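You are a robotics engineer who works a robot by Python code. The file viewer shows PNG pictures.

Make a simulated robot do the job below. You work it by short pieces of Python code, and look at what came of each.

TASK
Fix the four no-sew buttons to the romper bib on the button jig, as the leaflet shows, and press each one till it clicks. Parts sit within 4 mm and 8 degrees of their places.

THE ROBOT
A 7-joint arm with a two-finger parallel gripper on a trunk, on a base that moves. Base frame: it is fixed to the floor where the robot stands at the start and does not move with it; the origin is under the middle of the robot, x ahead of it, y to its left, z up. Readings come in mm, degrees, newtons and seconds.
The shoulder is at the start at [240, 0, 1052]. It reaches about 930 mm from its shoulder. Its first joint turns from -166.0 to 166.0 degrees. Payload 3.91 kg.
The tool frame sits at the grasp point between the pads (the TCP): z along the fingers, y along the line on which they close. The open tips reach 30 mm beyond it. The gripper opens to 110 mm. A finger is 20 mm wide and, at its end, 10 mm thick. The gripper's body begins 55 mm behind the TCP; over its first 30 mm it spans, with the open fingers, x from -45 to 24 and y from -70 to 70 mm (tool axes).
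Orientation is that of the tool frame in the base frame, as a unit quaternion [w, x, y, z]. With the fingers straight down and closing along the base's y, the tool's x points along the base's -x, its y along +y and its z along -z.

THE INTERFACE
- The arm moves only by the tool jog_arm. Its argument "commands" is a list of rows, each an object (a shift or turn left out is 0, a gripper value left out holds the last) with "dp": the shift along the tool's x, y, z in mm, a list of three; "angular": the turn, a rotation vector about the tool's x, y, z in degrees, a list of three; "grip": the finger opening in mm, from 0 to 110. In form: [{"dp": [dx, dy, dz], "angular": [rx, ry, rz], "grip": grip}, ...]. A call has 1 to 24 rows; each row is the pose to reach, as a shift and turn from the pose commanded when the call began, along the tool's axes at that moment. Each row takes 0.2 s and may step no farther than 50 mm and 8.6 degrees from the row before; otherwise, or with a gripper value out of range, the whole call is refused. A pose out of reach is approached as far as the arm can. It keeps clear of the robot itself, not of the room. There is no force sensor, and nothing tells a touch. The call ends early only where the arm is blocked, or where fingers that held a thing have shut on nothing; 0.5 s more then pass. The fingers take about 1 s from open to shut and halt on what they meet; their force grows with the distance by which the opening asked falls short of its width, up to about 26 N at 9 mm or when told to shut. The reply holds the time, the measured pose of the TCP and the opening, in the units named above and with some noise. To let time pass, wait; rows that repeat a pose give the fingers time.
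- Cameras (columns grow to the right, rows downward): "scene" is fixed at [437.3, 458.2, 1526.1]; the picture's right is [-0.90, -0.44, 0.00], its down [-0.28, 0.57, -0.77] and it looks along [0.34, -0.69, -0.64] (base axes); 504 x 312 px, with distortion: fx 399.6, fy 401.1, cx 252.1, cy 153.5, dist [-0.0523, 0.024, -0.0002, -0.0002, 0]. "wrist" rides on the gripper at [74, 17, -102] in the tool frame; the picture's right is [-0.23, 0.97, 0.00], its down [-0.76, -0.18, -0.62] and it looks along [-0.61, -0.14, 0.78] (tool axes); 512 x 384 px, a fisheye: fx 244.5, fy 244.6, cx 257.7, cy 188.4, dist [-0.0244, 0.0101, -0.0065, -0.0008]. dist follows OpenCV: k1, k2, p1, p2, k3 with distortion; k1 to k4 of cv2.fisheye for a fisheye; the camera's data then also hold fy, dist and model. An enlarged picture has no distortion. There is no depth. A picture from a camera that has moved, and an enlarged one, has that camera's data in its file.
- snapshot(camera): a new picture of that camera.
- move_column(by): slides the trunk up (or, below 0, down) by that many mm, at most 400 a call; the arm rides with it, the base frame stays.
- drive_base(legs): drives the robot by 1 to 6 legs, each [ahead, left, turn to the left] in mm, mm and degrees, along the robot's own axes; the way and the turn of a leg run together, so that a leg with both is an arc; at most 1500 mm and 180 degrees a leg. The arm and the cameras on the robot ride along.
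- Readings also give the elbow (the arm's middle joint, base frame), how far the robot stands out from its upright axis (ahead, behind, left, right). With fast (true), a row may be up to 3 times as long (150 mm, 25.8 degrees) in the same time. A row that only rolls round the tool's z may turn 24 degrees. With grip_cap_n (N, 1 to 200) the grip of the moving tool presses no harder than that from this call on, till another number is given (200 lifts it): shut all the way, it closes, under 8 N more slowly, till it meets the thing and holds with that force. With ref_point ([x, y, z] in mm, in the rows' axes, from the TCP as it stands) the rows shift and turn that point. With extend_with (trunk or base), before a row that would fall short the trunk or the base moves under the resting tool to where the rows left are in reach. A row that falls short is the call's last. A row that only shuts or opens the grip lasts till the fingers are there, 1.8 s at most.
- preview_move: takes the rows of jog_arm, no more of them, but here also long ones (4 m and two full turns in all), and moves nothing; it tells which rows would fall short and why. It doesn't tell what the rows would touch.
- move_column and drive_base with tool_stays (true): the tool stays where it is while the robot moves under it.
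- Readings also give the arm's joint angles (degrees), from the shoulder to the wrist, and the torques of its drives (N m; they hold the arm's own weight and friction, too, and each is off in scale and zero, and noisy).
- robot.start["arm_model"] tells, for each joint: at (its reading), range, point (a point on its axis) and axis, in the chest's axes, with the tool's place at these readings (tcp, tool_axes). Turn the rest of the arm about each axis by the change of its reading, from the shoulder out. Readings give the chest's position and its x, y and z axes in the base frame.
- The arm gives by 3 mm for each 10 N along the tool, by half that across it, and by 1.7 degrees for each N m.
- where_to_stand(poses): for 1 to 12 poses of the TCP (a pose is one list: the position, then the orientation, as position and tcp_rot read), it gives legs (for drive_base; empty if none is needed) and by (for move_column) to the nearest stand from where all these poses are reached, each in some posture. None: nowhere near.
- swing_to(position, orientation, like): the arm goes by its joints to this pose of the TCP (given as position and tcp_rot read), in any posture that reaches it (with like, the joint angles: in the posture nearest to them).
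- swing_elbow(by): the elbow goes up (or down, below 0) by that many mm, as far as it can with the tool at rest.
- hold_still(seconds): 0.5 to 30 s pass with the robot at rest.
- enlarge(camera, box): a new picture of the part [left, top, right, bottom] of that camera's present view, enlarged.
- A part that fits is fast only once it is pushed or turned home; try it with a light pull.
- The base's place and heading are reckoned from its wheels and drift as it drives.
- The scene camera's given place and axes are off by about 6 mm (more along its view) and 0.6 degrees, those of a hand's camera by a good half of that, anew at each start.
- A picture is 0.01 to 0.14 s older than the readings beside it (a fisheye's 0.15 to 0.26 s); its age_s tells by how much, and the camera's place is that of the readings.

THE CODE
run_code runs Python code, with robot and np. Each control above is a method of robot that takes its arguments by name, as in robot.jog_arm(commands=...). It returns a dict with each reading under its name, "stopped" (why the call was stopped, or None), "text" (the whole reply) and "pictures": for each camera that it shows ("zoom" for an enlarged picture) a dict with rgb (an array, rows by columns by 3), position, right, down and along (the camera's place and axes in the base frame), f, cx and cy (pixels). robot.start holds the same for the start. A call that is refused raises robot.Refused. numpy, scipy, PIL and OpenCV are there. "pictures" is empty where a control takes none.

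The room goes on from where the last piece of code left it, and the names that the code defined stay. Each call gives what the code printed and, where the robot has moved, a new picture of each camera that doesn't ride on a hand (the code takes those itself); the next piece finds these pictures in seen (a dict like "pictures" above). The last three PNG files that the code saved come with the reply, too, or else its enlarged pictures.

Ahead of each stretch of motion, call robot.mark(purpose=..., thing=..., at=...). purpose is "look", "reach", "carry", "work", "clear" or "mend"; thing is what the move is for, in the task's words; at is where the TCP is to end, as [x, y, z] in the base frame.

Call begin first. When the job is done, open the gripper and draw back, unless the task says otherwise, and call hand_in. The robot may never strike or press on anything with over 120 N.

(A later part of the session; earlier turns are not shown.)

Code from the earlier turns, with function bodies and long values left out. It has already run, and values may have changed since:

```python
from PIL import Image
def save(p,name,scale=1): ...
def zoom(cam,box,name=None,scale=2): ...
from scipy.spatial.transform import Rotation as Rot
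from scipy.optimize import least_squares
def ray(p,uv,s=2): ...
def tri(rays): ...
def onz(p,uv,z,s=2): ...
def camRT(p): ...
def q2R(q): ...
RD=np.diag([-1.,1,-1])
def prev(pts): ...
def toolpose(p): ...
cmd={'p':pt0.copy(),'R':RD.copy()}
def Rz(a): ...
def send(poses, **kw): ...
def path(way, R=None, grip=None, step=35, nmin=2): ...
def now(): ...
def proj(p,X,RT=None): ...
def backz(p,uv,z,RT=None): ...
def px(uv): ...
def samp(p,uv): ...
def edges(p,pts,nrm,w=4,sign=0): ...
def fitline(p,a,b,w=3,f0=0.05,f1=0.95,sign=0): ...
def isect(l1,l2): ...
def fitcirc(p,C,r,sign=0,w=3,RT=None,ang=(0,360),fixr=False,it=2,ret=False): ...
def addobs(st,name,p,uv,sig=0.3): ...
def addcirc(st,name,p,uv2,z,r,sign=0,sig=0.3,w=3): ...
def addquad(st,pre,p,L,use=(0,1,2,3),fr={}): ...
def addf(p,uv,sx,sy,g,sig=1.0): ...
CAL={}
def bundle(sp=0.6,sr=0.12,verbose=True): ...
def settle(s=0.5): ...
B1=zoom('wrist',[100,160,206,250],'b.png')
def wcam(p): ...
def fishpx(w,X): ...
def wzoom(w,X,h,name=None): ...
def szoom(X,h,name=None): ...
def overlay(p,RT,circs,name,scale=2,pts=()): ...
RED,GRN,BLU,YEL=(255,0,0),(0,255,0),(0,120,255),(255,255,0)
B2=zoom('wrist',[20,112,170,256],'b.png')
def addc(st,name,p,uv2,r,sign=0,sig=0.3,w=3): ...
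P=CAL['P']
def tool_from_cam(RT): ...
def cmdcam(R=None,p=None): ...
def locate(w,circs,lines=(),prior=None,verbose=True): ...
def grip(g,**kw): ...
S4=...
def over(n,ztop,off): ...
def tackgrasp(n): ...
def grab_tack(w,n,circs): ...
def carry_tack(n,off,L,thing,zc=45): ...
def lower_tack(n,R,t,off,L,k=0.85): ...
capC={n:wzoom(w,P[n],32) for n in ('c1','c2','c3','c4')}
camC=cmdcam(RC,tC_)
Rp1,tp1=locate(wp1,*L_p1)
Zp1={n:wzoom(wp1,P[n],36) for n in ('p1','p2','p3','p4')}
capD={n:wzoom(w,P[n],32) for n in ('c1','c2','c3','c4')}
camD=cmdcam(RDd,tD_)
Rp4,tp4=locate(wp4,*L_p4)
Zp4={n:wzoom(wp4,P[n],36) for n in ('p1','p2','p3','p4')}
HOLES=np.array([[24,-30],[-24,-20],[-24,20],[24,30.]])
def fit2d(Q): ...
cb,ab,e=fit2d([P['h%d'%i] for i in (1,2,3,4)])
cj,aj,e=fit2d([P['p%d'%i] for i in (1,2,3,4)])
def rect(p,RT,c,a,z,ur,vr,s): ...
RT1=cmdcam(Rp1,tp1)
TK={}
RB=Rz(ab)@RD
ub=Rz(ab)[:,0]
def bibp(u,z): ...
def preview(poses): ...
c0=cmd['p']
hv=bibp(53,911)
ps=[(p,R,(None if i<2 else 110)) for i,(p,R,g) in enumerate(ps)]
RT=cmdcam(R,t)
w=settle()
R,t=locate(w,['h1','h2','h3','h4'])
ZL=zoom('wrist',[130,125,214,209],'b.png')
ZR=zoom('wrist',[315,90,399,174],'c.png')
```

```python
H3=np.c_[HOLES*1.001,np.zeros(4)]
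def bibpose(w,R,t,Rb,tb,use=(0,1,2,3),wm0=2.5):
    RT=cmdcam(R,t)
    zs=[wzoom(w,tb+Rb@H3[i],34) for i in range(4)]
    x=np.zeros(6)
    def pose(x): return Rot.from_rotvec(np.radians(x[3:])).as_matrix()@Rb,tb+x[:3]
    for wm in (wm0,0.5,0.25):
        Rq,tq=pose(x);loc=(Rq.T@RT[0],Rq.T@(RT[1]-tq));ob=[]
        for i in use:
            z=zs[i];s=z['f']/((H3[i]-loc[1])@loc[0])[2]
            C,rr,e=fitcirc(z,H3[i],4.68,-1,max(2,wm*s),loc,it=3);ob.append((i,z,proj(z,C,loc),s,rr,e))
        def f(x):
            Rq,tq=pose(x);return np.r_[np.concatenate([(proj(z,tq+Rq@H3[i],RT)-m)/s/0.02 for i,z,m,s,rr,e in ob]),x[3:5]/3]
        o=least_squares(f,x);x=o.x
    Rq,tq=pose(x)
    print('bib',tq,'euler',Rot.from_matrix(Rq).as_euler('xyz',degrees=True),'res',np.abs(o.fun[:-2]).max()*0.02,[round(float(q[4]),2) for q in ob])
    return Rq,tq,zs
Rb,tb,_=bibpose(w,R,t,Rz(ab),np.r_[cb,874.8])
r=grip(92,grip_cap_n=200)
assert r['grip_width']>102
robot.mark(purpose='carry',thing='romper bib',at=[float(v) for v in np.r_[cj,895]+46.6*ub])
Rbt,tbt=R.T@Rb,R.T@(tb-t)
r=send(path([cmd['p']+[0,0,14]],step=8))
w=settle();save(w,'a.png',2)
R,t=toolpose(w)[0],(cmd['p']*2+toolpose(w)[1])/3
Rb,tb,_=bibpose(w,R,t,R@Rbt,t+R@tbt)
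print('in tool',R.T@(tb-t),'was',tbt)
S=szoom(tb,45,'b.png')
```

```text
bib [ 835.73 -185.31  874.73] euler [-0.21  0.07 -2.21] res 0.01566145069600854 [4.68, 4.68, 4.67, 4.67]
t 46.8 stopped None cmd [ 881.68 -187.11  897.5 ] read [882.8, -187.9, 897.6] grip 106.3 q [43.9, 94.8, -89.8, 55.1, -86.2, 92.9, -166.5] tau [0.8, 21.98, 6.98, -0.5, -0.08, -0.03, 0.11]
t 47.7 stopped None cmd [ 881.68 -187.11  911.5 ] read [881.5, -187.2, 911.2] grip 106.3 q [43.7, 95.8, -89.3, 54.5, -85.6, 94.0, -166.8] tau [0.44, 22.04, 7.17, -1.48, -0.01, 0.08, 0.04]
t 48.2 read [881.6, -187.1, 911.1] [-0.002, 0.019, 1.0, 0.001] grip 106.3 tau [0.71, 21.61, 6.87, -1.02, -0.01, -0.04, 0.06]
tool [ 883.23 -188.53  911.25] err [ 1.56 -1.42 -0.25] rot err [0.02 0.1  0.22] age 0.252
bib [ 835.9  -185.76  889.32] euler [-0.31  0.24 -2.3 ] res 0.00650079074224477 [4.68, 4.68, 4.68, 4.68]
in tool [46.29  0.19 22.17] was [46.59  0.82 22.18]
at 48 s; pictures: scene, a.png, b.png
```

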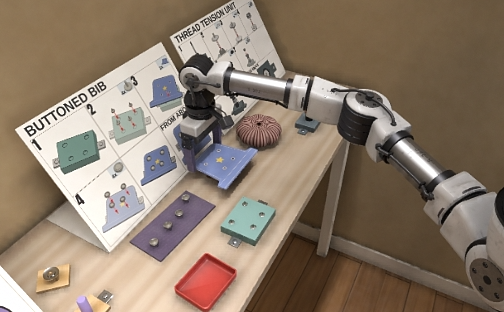

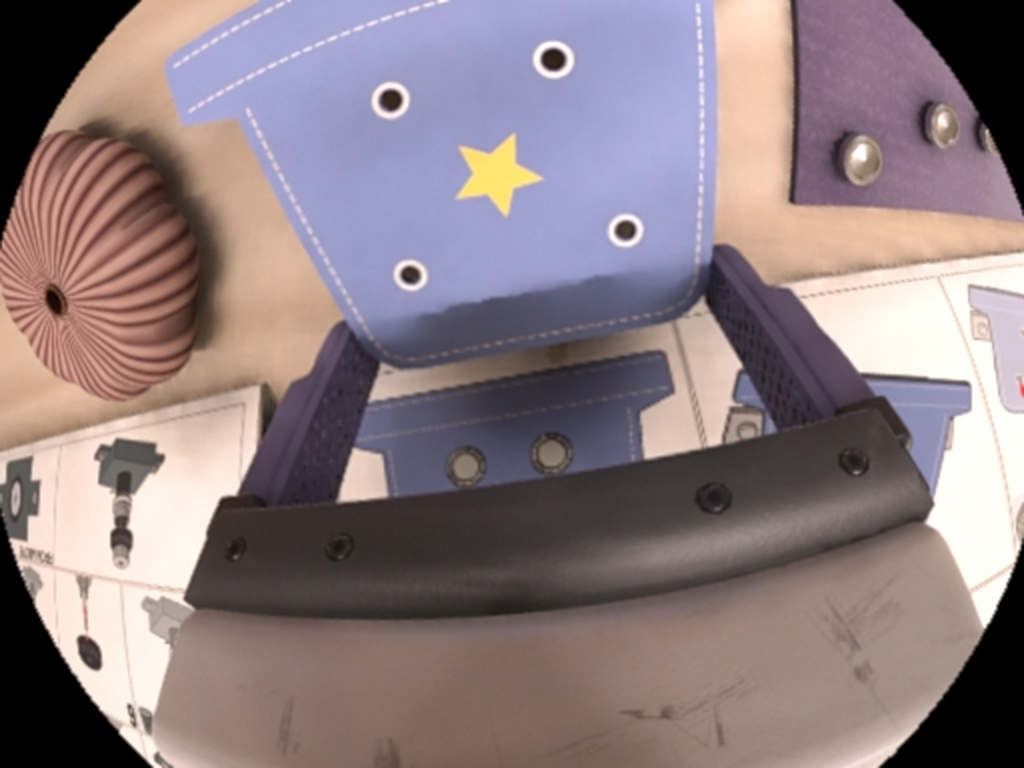

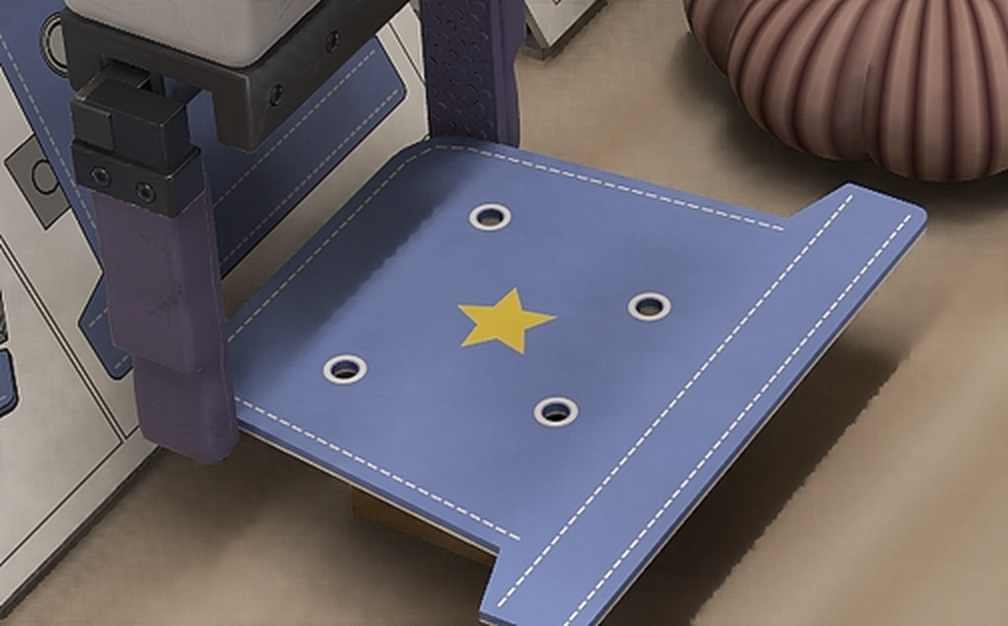

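```python
Rbt,tbt=R.T@Rb,R.T@(tb-t)
RJ=Rz(aj)@RD
cpin=cj+[0.1,0.2]
hv=np.r_[cpin,884.6]-RJ@tbt
c0=cmd['p']
r=send(path([c0+[-10,8,14],hv+[0,0,20],hv],R=RJ,step=28))
w=settle();save(w,'a.png',2)
R,t=toolpose(w)[0],(cmd['p']*2+toolpose(w)[1])/3
Rb,tb,zs=bibpose(w,R,t,R@Rbt,t+R@tbt)
print('in tool',R.T@(tb-t),'was',tbt)
def holes_sheet(w,R,t,Rb,tb,name):
    ims=[];zz=[]
    for i in range(4):
        z=wzoom(w,tb+Rb@H3[i],16);zz.append(z);ims.append(z['rgb'])
    Image.fromarray(np.vstack([np.hstack([ims[1],ims[2]]),np.hstack([ims[0],ims[3]])])).save(name);return zz
zz=holes_sheet(w,R,t,Rb,tb,'b.png')
S=szoom(tb,45,'c.png')
```

```text
t 50.7 stopped None cmd [746.56 -66.35 906.77] read [745.3, -65.5, 907.3] grip 106.3 q [58.0, 95.9, -86.2, 100.6, -83.5, 92.7, -134.9] tau [0.93, 16.02, 9.15, -2.17, 0.0, -0.04, -0.01]
t 51.2 read [745.6, -65.7, 907.1] [-0.002, 0.019, 1.0, 0.001] grip 106.3 tau [0.85, 16.35, 9.1, -1.44, -0.06, 0.01, 0.07]
tool [746.1  -66.56 907.24] err [-0.45 -0.22  0.46] rot err [0.05 0.1  0.21] age 0.243
bib [700.11 -64.54 884.82] euler [-0.2   0.1  -2.34] res 0.008153054759923109 [4.68, 4.63, 4.65, 4.71]
in tool [46.29  0.17 22.19] was [46.29  0.19 22.17]
at 51 s; pictures: scene, a.png, b.png, c.png
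```

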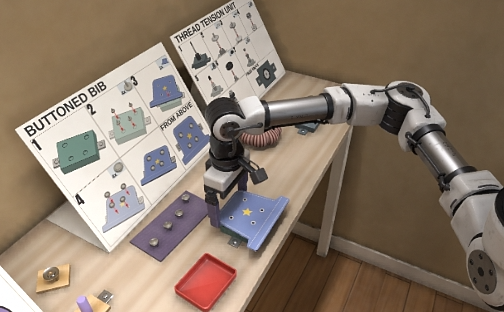

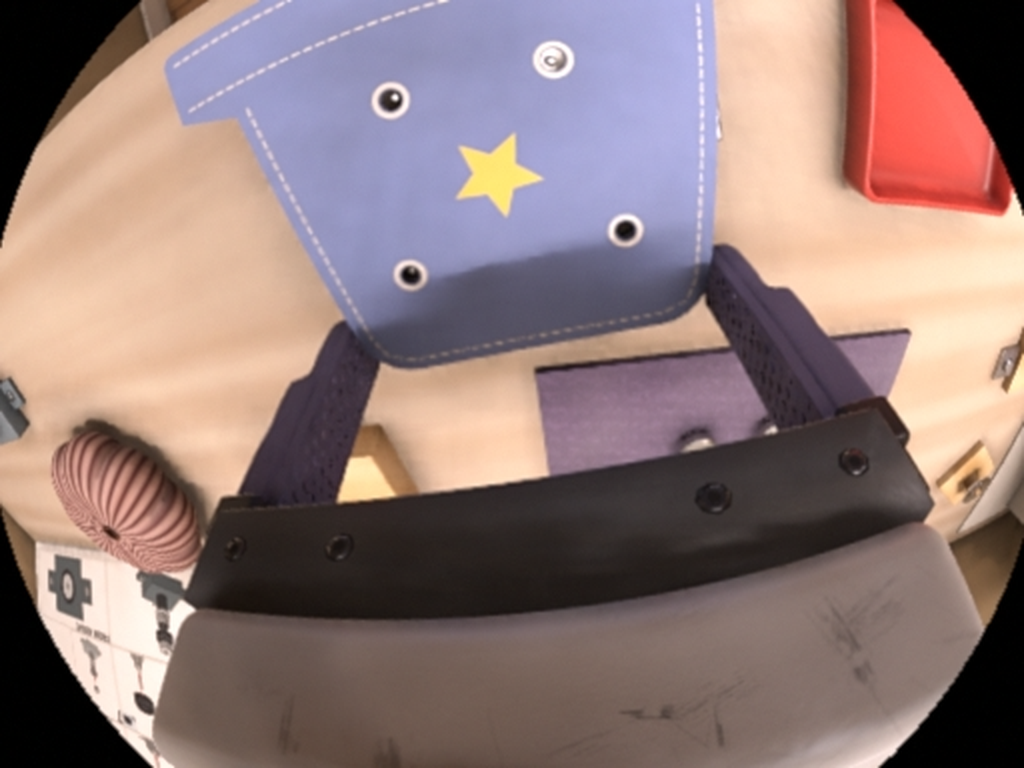

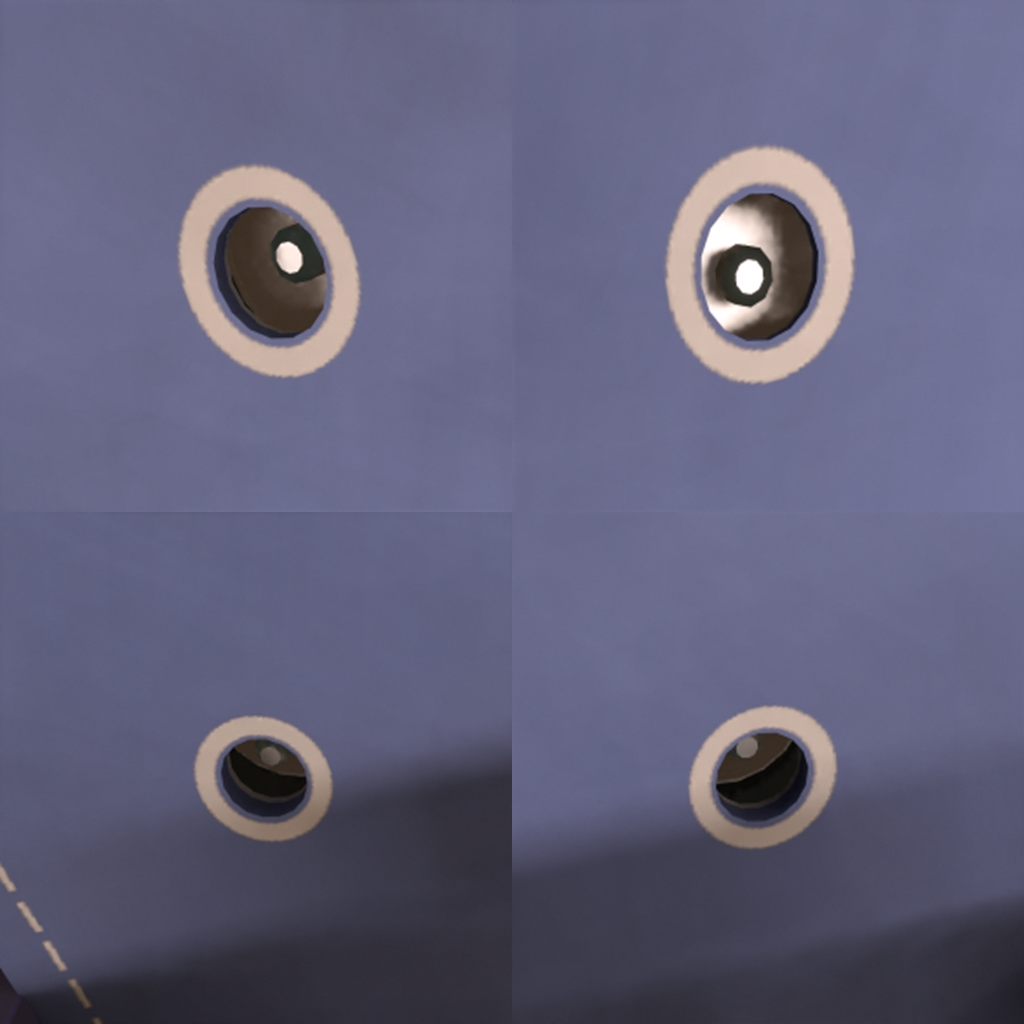

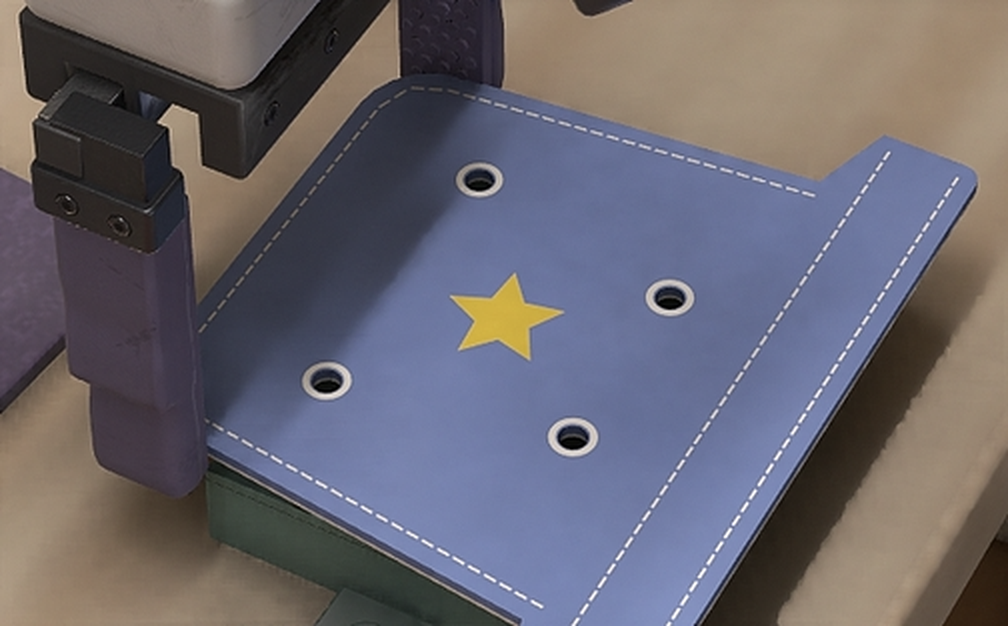

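```python
RT=cmdcam(R,t)
tips={1:(289,257),2:(749-512,276),0:(270,756-512),3:(746-512,747-512)}
D=np.array([backz(zz[i],tips[i],879.1,RT)-(tb+Rb@H3[i]) for i in range(4)]);print(D)
d=D.mean(0)[:2]
assert np.abs(D[:,:2]-d).max()<0.9
r=send(path([cmd['p']+[d[0]*.8,d[1]*.8,-3],cmd['p']+[d[0]*.8,d[1]*.8,873.2-tb[2]]],step=4.5))
w=settle();save(w,'a.png',2)
R,t=toolpose(w)[0],(cmd['p']*2+toolpose(w)[1])/3
Rb,tb,zs=bibpose(w,R,t,R@Rbt,t+R@tbt)
print('in tool',R.T@(tb-t),'was',tbt)
zz=holes_sheet(w,R,t,Rb,tb,'b.png')
S=szoom(tb,45,'c.png')
```

```text
[[ 0.77 -0.9  -5.78]
 [-0.34 -0.14 -5.83]
 [ 0.36 -0.19 -5.69]
 [-0.03 -0.03 -5.57]]
t 52.2 stopped None cmd [746.71 -66.6  895.16] read [746.8, -65.4, 895.5] grip 106.3 q [58.0, 95.1, -87.2, 100.7, -84.4, 91.8, -135.0] tau [0.68, 15.67, 8.49, -1.54, -0.13, -0.02, -0.02]
t 52.7 read [746.9, -65.6, 895.4] [-0.001, 0.019, 1.0, 0.001] grip 106.3 tau [0.61, 16.48, 8.8, -1.11, -0.12, 0.08, 0.02]
tool [747.63 -65.82 895.73] err [0.93 0.77 0.57] rot err [0.14 0.08 0.21] age 0.23
bib [700.73 -64.41 873.28] euler [-0.18  0.25 -2.36] res 0.024263895520339408 [4.67, 4.67, 4.67, 4.67]
in tool [46.3   0.19 22.14] was [46.29  0.19 22.17]
at 53 s; pictures: scene, a.png, b.png, c.png
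```

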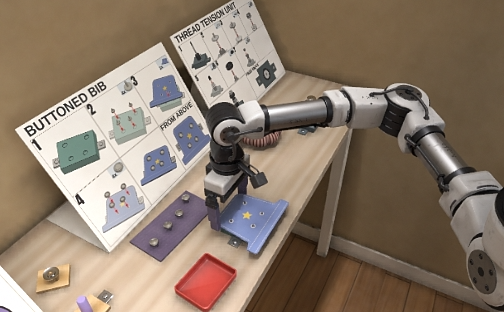

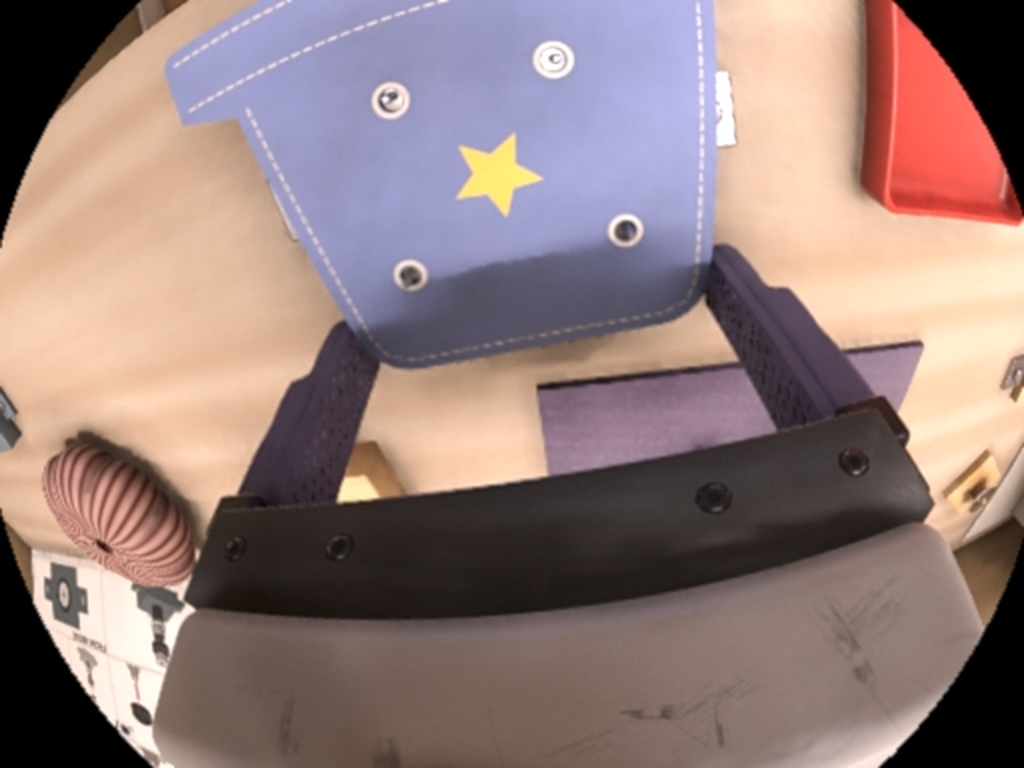

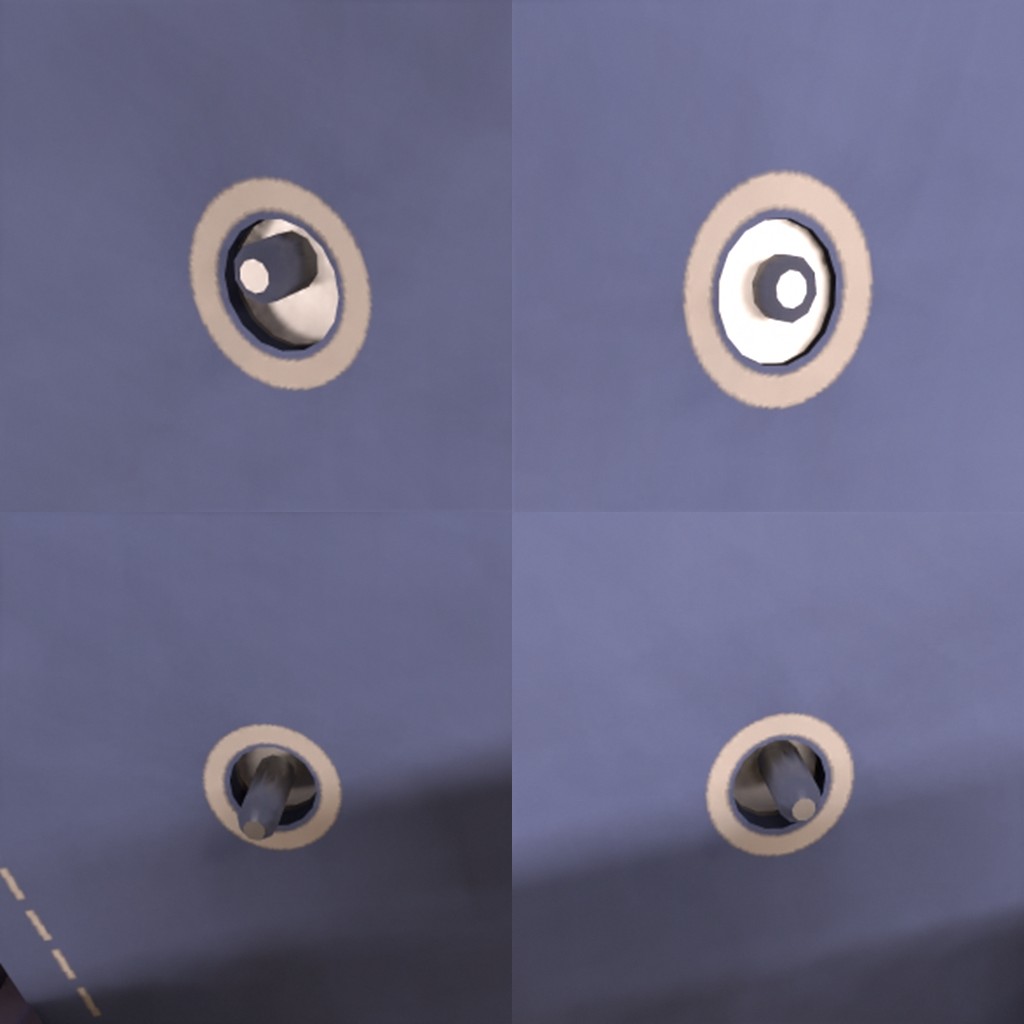

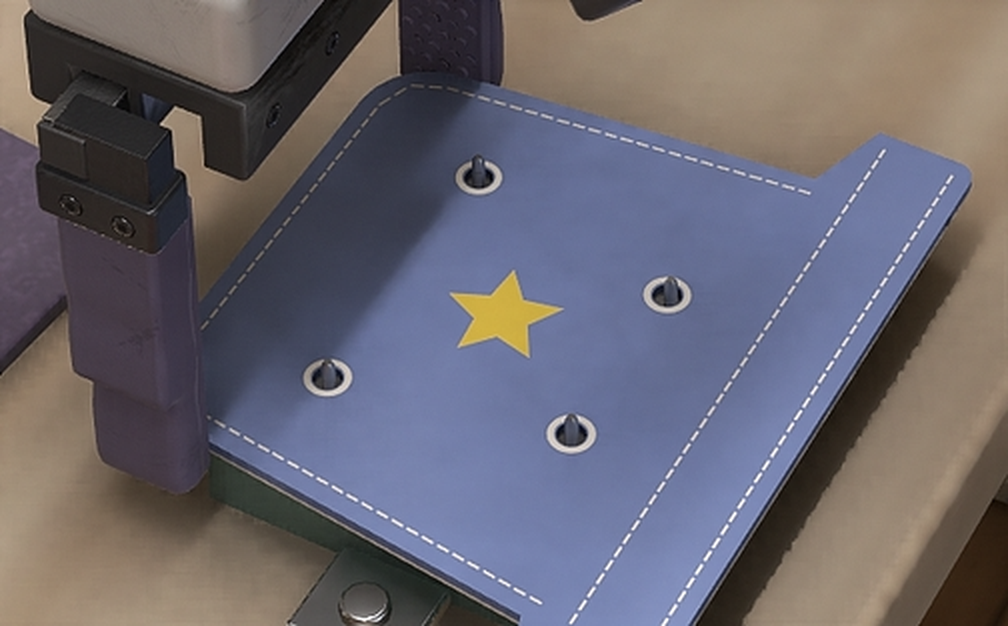

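```python
robot.mark(purpose='clear',thing='romper bib',at=[float(v) for v in cmd['p']])
r=grip(110)
w=now()
R,t=toolpose(w)[0],(cmd['p']*2+toolpose(w)[1])/3
Rb,tb,zs=bibpose(w,R,t,R@Rbt,t+R@tbt)
print('in tool',R.T@(tb-t),'was',tbt)
zz=holes_sheet(w,R,t,Rb,tb,'a.png')
wrel,Rrel,trel,Rbrel,tbrel=w,R,t,Rb,tb
ss=[szoom(tb+Rb@H3[i],12) for i in range(4)]
Image.fromarray(np.vstack([np.hstack([ss[0]['rgb'],ss[1]['rgb']]),np.hstack([ss[3]['rgb'],ss[2]['rgb']])])).save('b.png')
for i in range(4):
    print(fitcirc(ss[i],np.r_[(tb+Rb@H3[i])[:2],872.8],4.68,-1,9,CAL['c']['s'],it=3),tb+Rb@H3[i])
Image.fromarray(np.vstack([np.hstack([capC['c3']['rgb'],capD['c4']['rgb']]),np.hstack([capD['c2']['rgb'],capD['c1']['rgb']])])).save('c.png')
```

```text
t 53.3 stopped None cmd [746.71 -66.6  895.16] read [746.9, -65.7, 895.4] grip 109.9 q [58.1, 95.0, -87.2, 100.6, -84.4, 91.8, -135.1] tau [0.48, 16.64, 8.98, -1.31, -0.11, 0.01, 0.12]
tool [747.64 -65.89 895.73] err [0.93 0.7  0.57] rot err [0.16 0.08 0.2 ] age 0.231
bib [700.73 -64.42 873.28] euler [-0.16  0.26 -2.38] res 0.023072017804962226 [4.67, 4.67, 4.67, 4.66]
in tool [46.3   0.19 22.14] was [46.29  0.19 22.17]
(array([723.41, -95.87, 872.8 ]), np.float64(4.657023184878956), np.float64(0.017355824230485872)) [723.49 -95.42 873.25]
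(array([675.87, -83.88, 872.8 ]), np.float64(4.661036008014481), np.float64(0.019463669018927376)) [675.9  -83.42 873.44]
(array([677.56, -43.88, 872.8 ]), np.float64(4.671849128322648), np.float64(0.015706338583082236)) [677.56 -43.42 873.33]
(array([725.93, -35.9 , 872.8 ]), np.float64(4.65345588788718), np.float64(0.01807731488103137)) [725.98 -35.41 873.09]
at 53 s; pictures: scene, a.png, b.png, c.png
```

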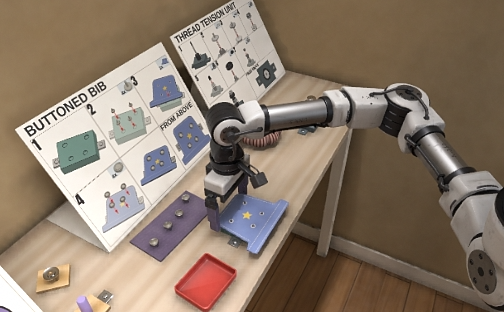

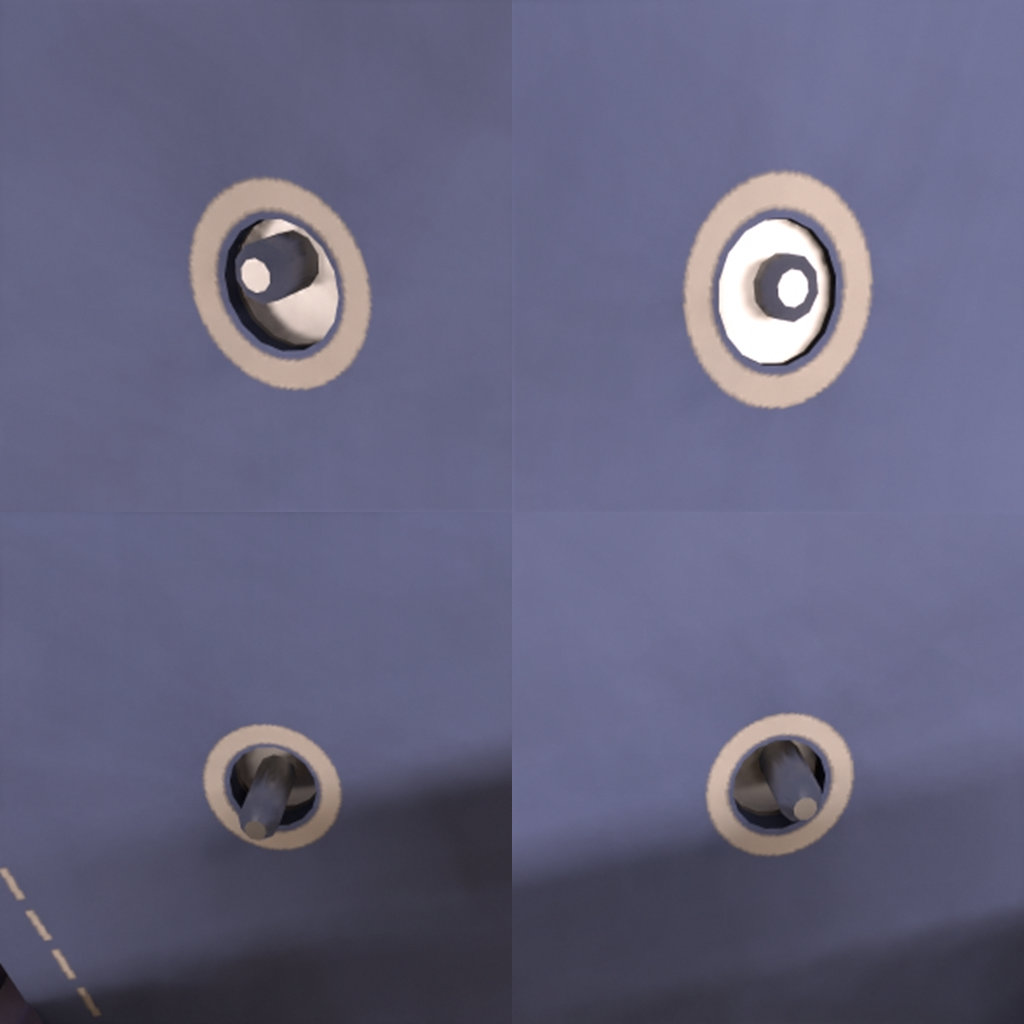

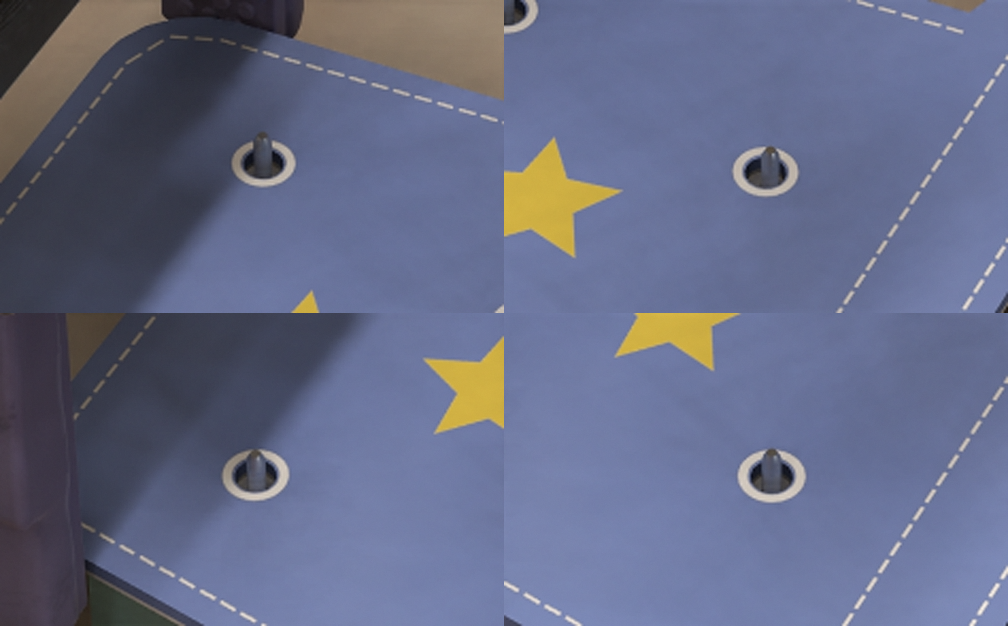

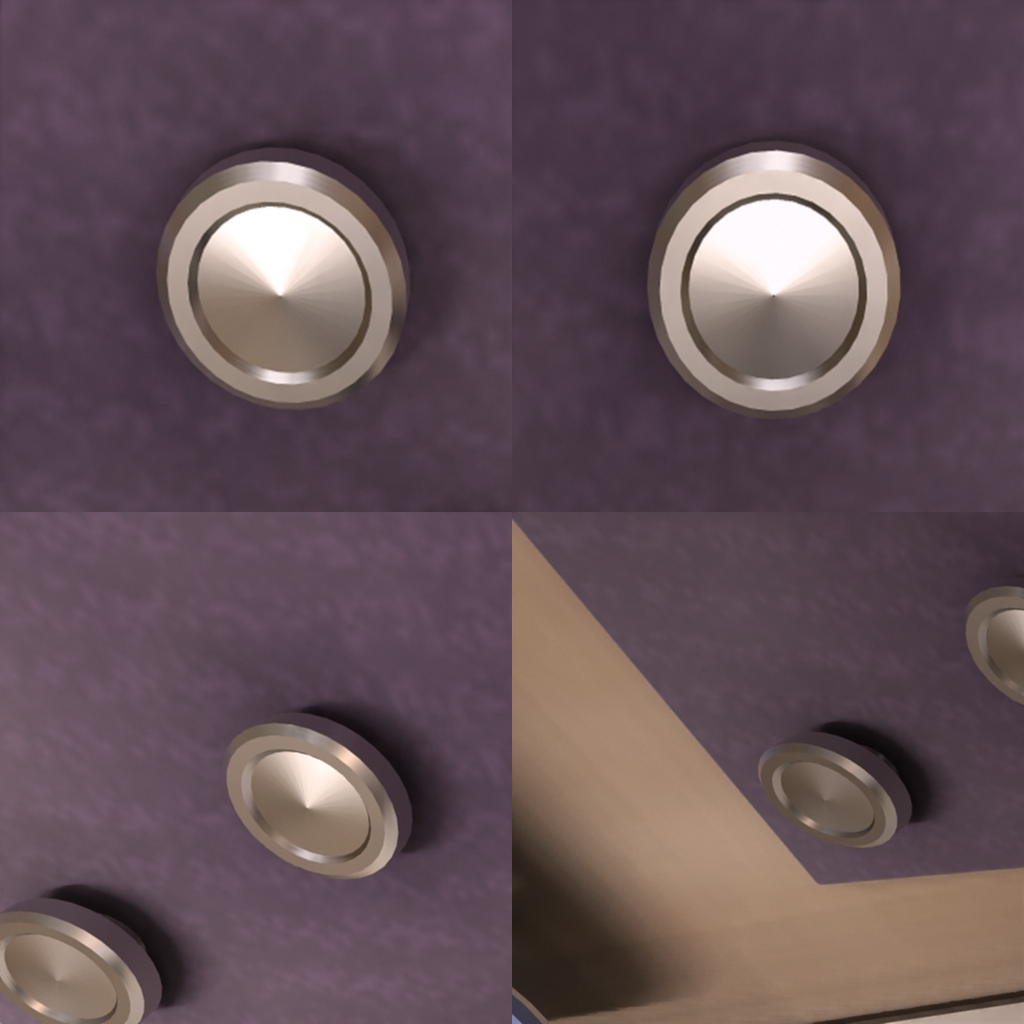

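```python
# camera in the bib's own frame
RT=cmdcam(Rrel,trel);loc=(Rbrel.T@RT[0],Rbrel.T@(RT[1]-tbrel))
tips={1:(256,275),2:(793-512,288),0:(255,830-512),3:(805-512,809-512)}
PINb=np.array([backz(zz[i],tips[i],5.9,loc) for i in range(4)]);print(PINb-H3)
stips={0:(262,135),1:(770-504,150),3:(255,453-313),2:(771-504,452-313)}
for i in range(4):
    o1,d1=RT[1],backz(zz[i],tips[i],879,RT)-RT[1];o2=CAL['c']['s'][1];d2=backz(ss[i],stips[i],879,CAL['c']['s'])-o2
    print(tri([(o1,d1/np.linalg.norm(d1)),(o2,d2/np.linalg.norm(d2))]))
ZS=wzoom(wrel,tbrel+Rbrel@np.array([2,0,0]),36)
SV=np.array([[2+(12 if k%2==0 else 5)*np.cos(np.radians(36*k)),(12 if k%2==0 else 5)*np.sin(np.radians(36*k)),0] for k in range(10)])
for it in range(2):
    uv=proj(ZS,SV,loc);ls=[fitline(ZS,uv[k],uv[(k+1)%10],8 if it==0 else 3,0.2,0.8) for k in range(10)]
    SV=np.array([backz(ZS,isect(ls[k-1],ls[k]),0,loc) for k in range(10)])
print(SV[:,:2].T)
BIB={'h%d'%(i+1):H3[i] for i in range(4)}
BIB.update({'n%d'%(i+1):PINb[i] for i in range(4)})
BIB.update({'s%d'%k:SV[k] for k in range(10)})
BIB.update(ra=np.array([-36,-61.95,0]),rb=np.array([40,-53.64,0]),la=np.array([-36,61.95,0]),lb=np.array([40,53.64,0]),ua=np.array([56,-38,0]),ub=np.array([56,38,0]))
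for A,B in (('ra','rb'),('la','lb'),('ua','ub')):
    out=[]
    for f in (0.15,0.85):
        m=BIB[A]+f*(BIB[B]-BIB[A]);dv=(BIB[B]-BIB[A]);dv=dv/np.linalg.norm(dv);z=wzoom(wrel,tbrel+Rbrel@m,36)
        X=m+np.linspace(-5,5,21)[:,None]*dv;nn=np.array([-dv[1],dv[0],0])
        a=proj(z,X,loc);n=proj(z,X+nn,loc)-a;n/=np.linalg.norm(n,axis=1)[:,None]
        e,g=edges(z,a,n,8);out.append(np.median((backz(z,e,0,loc)-X)@nn))
    print(A,B,out)
def setbib(c,a):
    CAL['bib']=(Rz(a),np.array(c,float))
    for k,v in BIB.items(): P[k]=np.array(c)+Rz(a)@v
setbib([700.68,-64.5,873.2],-2.37)
print([P['n%d'%i] for i in (1,2,3,4)])
# caps: apex triangulation and ring fits
for n in ('c1','c2','c3','c4'):
    print(n,P[n],[fitcirc(z[n],np.r_[P[n][:2],863.9],7.1,1,10,c,it=3) for z,c in ((capC,camC),(capD,camD))])
C=np.r_[P['c1'][:2],0]
overlay(capD['c1'],camD,[(C+[0,0,863.9],8.5,RED),(C+[0,0,862.8],9.5,GRN),(C+[0,0,859.3],9.5,BLU),(C+[0,0,855],5,YEL)],'a.png')
C=np.r_[P['c2'][:2],0]
overlay(S4,CAL['c']['s'],[(C+[0,0,863.9],8.5,RED),(C+[0,0,862.8],9.5,GRN),(C+[0,0,859.3],9.5,BLU),(C+[0,0,855],5,YEL)],'b.png')
```

```text
[[ 0.09 -0.19  5.9 ]
 [-0.9   0.55  5.9 ]
 [-0.2   0.33  5.9 ]
 [-0.66  0.52  5.9 ]]
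(array([723.58, -95.7 , 878.83]), [np.float64(0.15119932088931703), np.float64(0.1511993208891588)])
(array([674.97, -83.13, 878.42]), [np.float64(0.10382587704020718), np.float64(0.10382587704034589)])
(array([677.33, -43.06, 878.73]), [np.float64(0.09194714046987688), np.float64(0.0919471404699353)])
(array([725.29, -34.83, 878.84]), [np.float64(0.12843637963562246), np.float64(0.12843637963561855)])
[[ 14.09   6.51   5.69   0.27  -7.86  -3.57  -7.88   0.27   5.68   6.5 ]
 [ -0.09   3.31  11.46   5.33   7.13  -0.1   -7.17  -5.39 -11.52  -3.37]]
ra rb [np.float64(0.06208110120616268), np.float64(-0.019277227870538826)]
la lb [np.float64(0.06325896043733131), np.float64(0.15036508914156474)]
ua ub [np.float64(0.04024946847797395), np.float64(-0.017001558731855937)]
[array([723.53, -95.69, 879.1 ]), array([674.98, -82.93, 879.1 ]), array([677.32, -43.17, 879.1 ]), array([725.29, -34.94, 879.1 ])]
c1 [858.49 -58.93 863.68] [(array([858.99, -58.07, 863.9 ]), np.float64(7.088709487985173), np.float64(0.15206868055215583)), (array([859.47, -58.3 , 863.9 ]), np.float64(7.086320381637155), np.float64(0.1788920523535289))]
c2 [846.14 -12.36 863.68] [(array([846.15, -12.67, 863.9 ]), np.float64(6.992614717316254), np.float64(0.028931694772841077)), (array([845.95, -11.99, 863.9 ]), np.float64(6.568219411642057), np.float64(0.10730778068114244))]
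c3 [848.11  27.33 863.68] [(array([848.63,  27.29, 863.9 ]), np.float64(6.979595155741438), np.float64(0.00969395859422395)), (array([848.67,  27.13, 863.9 ]), np.float64(6.977223870065076), np.float64(0.01338752691401357))]
c4 [847.45  78.47 863.69] [(array([847.89,  78.36, 863.9 ]), np.float64(6.956544703335318), np.float64(0.010554440027626733)), (array([848.03,  78.25, 863.9 ]), np.float64(6.974315143598646), np.float64(0.011646809743721676))]
at 53 s; pictures: a.png, b.png
```

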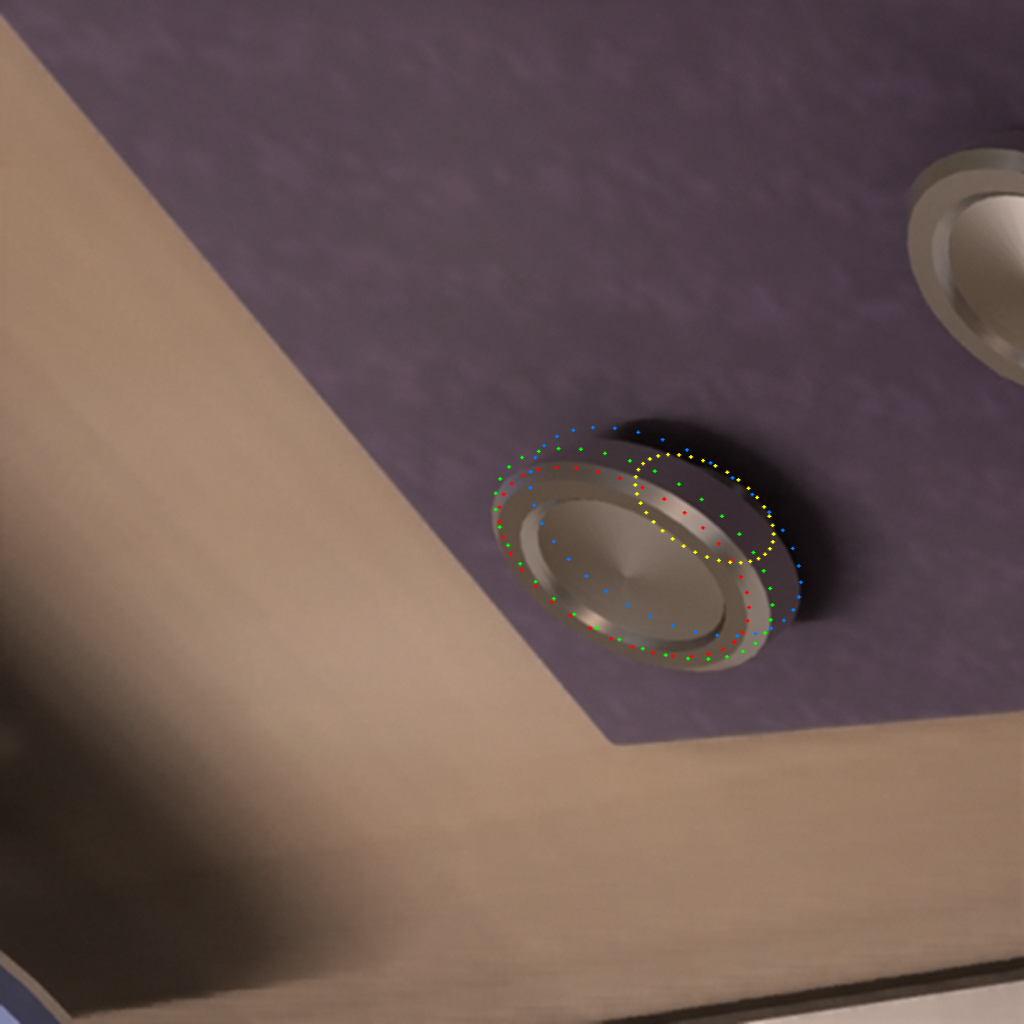

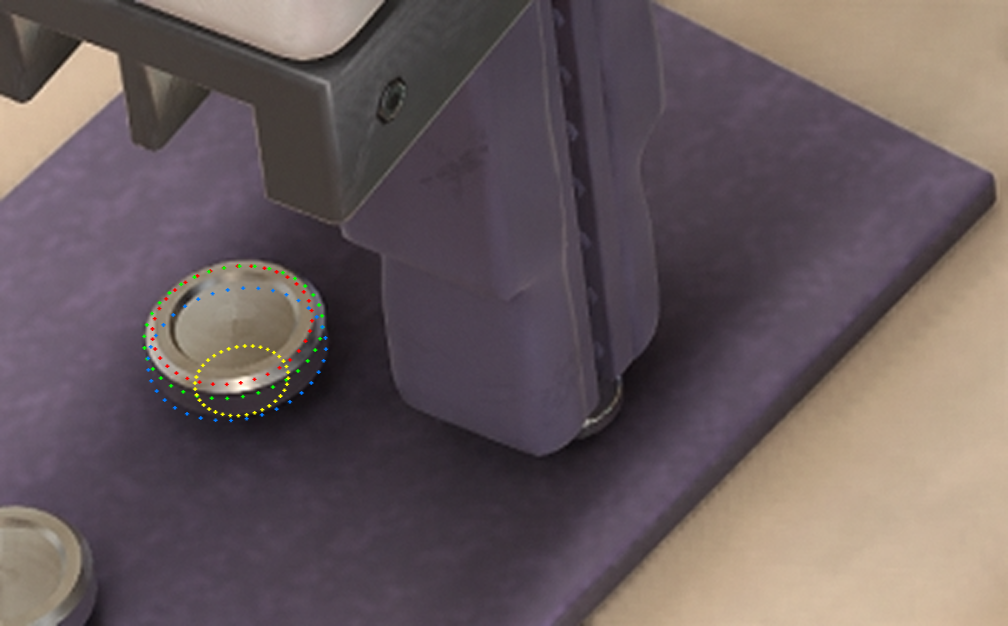

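```python
sc={n:szoom(P[n],10) for n in ('c1','c2','c3','c4')}
Image.fromarray(np.vstack([np.hstack([sc['c1']['rgb'],sc['c2']['rgb']]),np.hstack([sc['c3']['rgb'],sc['c4']['rgb']])])).save('a.png')
c0=cmd['p'];tg=np.array([858.6,-58.5,887.6])
ps=path([c0+[14,-0.6,30],c0+[30,0,45],tg+[0,0,45],tg+[0,0,40],tg],R=RD,step=24)
ps=[(p,R,(None if i<2 else 30)) for i,(p,R,g) in enumerate(ps)]
print(np.array([q[0] for q in ps]))
```

```text
[[748.6  -66.67 899.06]
 [754.78 -66.72 909.04]
 [767.68 -66.24 920.46]
 [787.23 -64.9  927.93]
 [809.88 -63.02 930.48]
 [832.54 -60.98 928.27]
 [851.18 -59.22 919.24]
 [858.   -58.56 903.68]
 [858.59 -58.5  891.93]
 [858.6  -58.5  887.6 ]]
at 53 s; pictures: a.png
```

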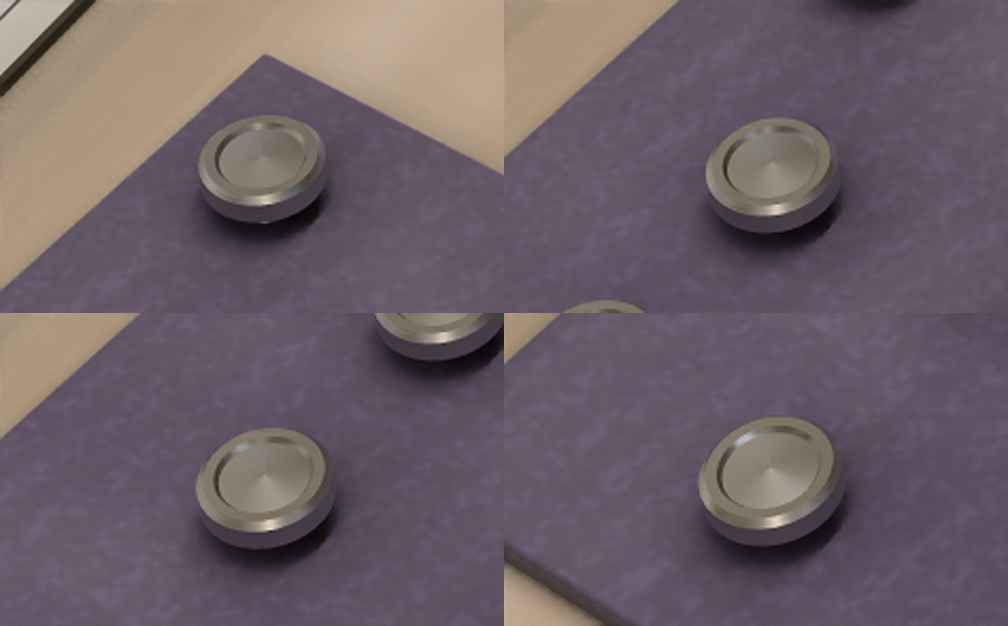

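```python
def rayRT(p,uv,RT):
    d=RT[0]@np.array([(uv[0]-p['cx'])/p['f'],(uv[1]-p['cy'])/p['f'],1]);return RT[1],d/np.linalg.norm(d)
for n,us,z,c,uw in (('c1',(262,157),capD,camD,(826-512,800-512)),('c2',(772-504,163),capD,camD,(307,807-512)),('c3',(265,475-313),capC,camC,(280,295)),('c4',(770-504,467-313),capD,camD,(773-512,295))):
    x,e=tri([rayRT(sc[n],us,CAL['c']['s']),rayRT(z[n],uw,c)]);print(n,x,e)
ZCAP=864.3
P['c1']=np.array([858.6,-58.3,ZCAP]);P['c2']=np.array([846.1,-12.3,ZCAP]);P['c3']=np.array([848.5,27.3,ZCAP]);P['c4']=np.array([847.8,78.3,ZCAP])
robot.mark(purpose='reach',thing='first button cap',at=[float(v) for v in tg])
r=send(ps)
w=settle();save(w,'a.png',2)
CB=[224,112,304,192]
T=zoom('wrist',CB,'b.png')
S=szoom(P['c1'],24,'c.png')
for i in range(4):
    s=szoom(P['h%d'%(i+1)],12);print(fitcirc(s,P['h%d'%(i+1)],4.68,-1,9,CAL['c']['s'],it=3),P['h%d'%(i+1)])
```

```text
c1 [859.63 -60.44 863.02] [np.float64(0.12856372583090148), np.float64(0.12856372583105047)]
c2 [846.29 -13.23 863.29] [np.float64(0.00916164229066883), np.float64(0.009161642290627289)]
c3 [848.25  27.36 864.48] [np.float64(0.2019027896921598), np.float64(0.20190278969215747)]
c4 [847.75  78.17 864.47] [np.float64(0.15922377324417897), np.float64(0.15922377324430045)]
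t 55.8 stopped None cmd [858.6 -58.5 887.6] read [859.1, -58.3, 885.4] grip 30.1 q [41.7, 94.3, -89.6, 72.3, -86.2, 91.7, -149.0] tau [0.82, 20.09, 8.3, -0.74, -0.03, -0.06, 0.14]
t 56.3 read [858.9, -58.0, 885.7] [0.001, 0.003, 1.0, -0.001] grip 30.1 tau [0.51, 20.24, 8.53, -1.09, 0.0, -0.03, 0.06]
tool [859.42 -58.75 886.32] err [ 0.82 -0.25 -1.28] rot err [ 0.04 -0.11 -0.16] age 0.256
(array([723.24, -95.53, 873.2 ]), np.float64(4.667925292057786), np.float64(0.0171934409789003)) [723.44 -95.5  873.2 ]
(array([675.73, -83.55, 873.2 ]), np.float64(4.658364453277144), np.float64(0.019185341414334367)) [675.85 -83.51 873.2 ]
(array([677.41, -43.57, 873.2 ]), np.float64(4.670665617409894), np.float64(0.016819793311616316)) [677.5 -43.5 873.2]
(array([725.76, -35.59, 873.2 ]), np.float64(4.662940791634552), np.float64(0.01921796254223551)) [725.93 -35.49 873.2 ]
at 56 s; pictures: scene, a.png, b.png, c.png
```

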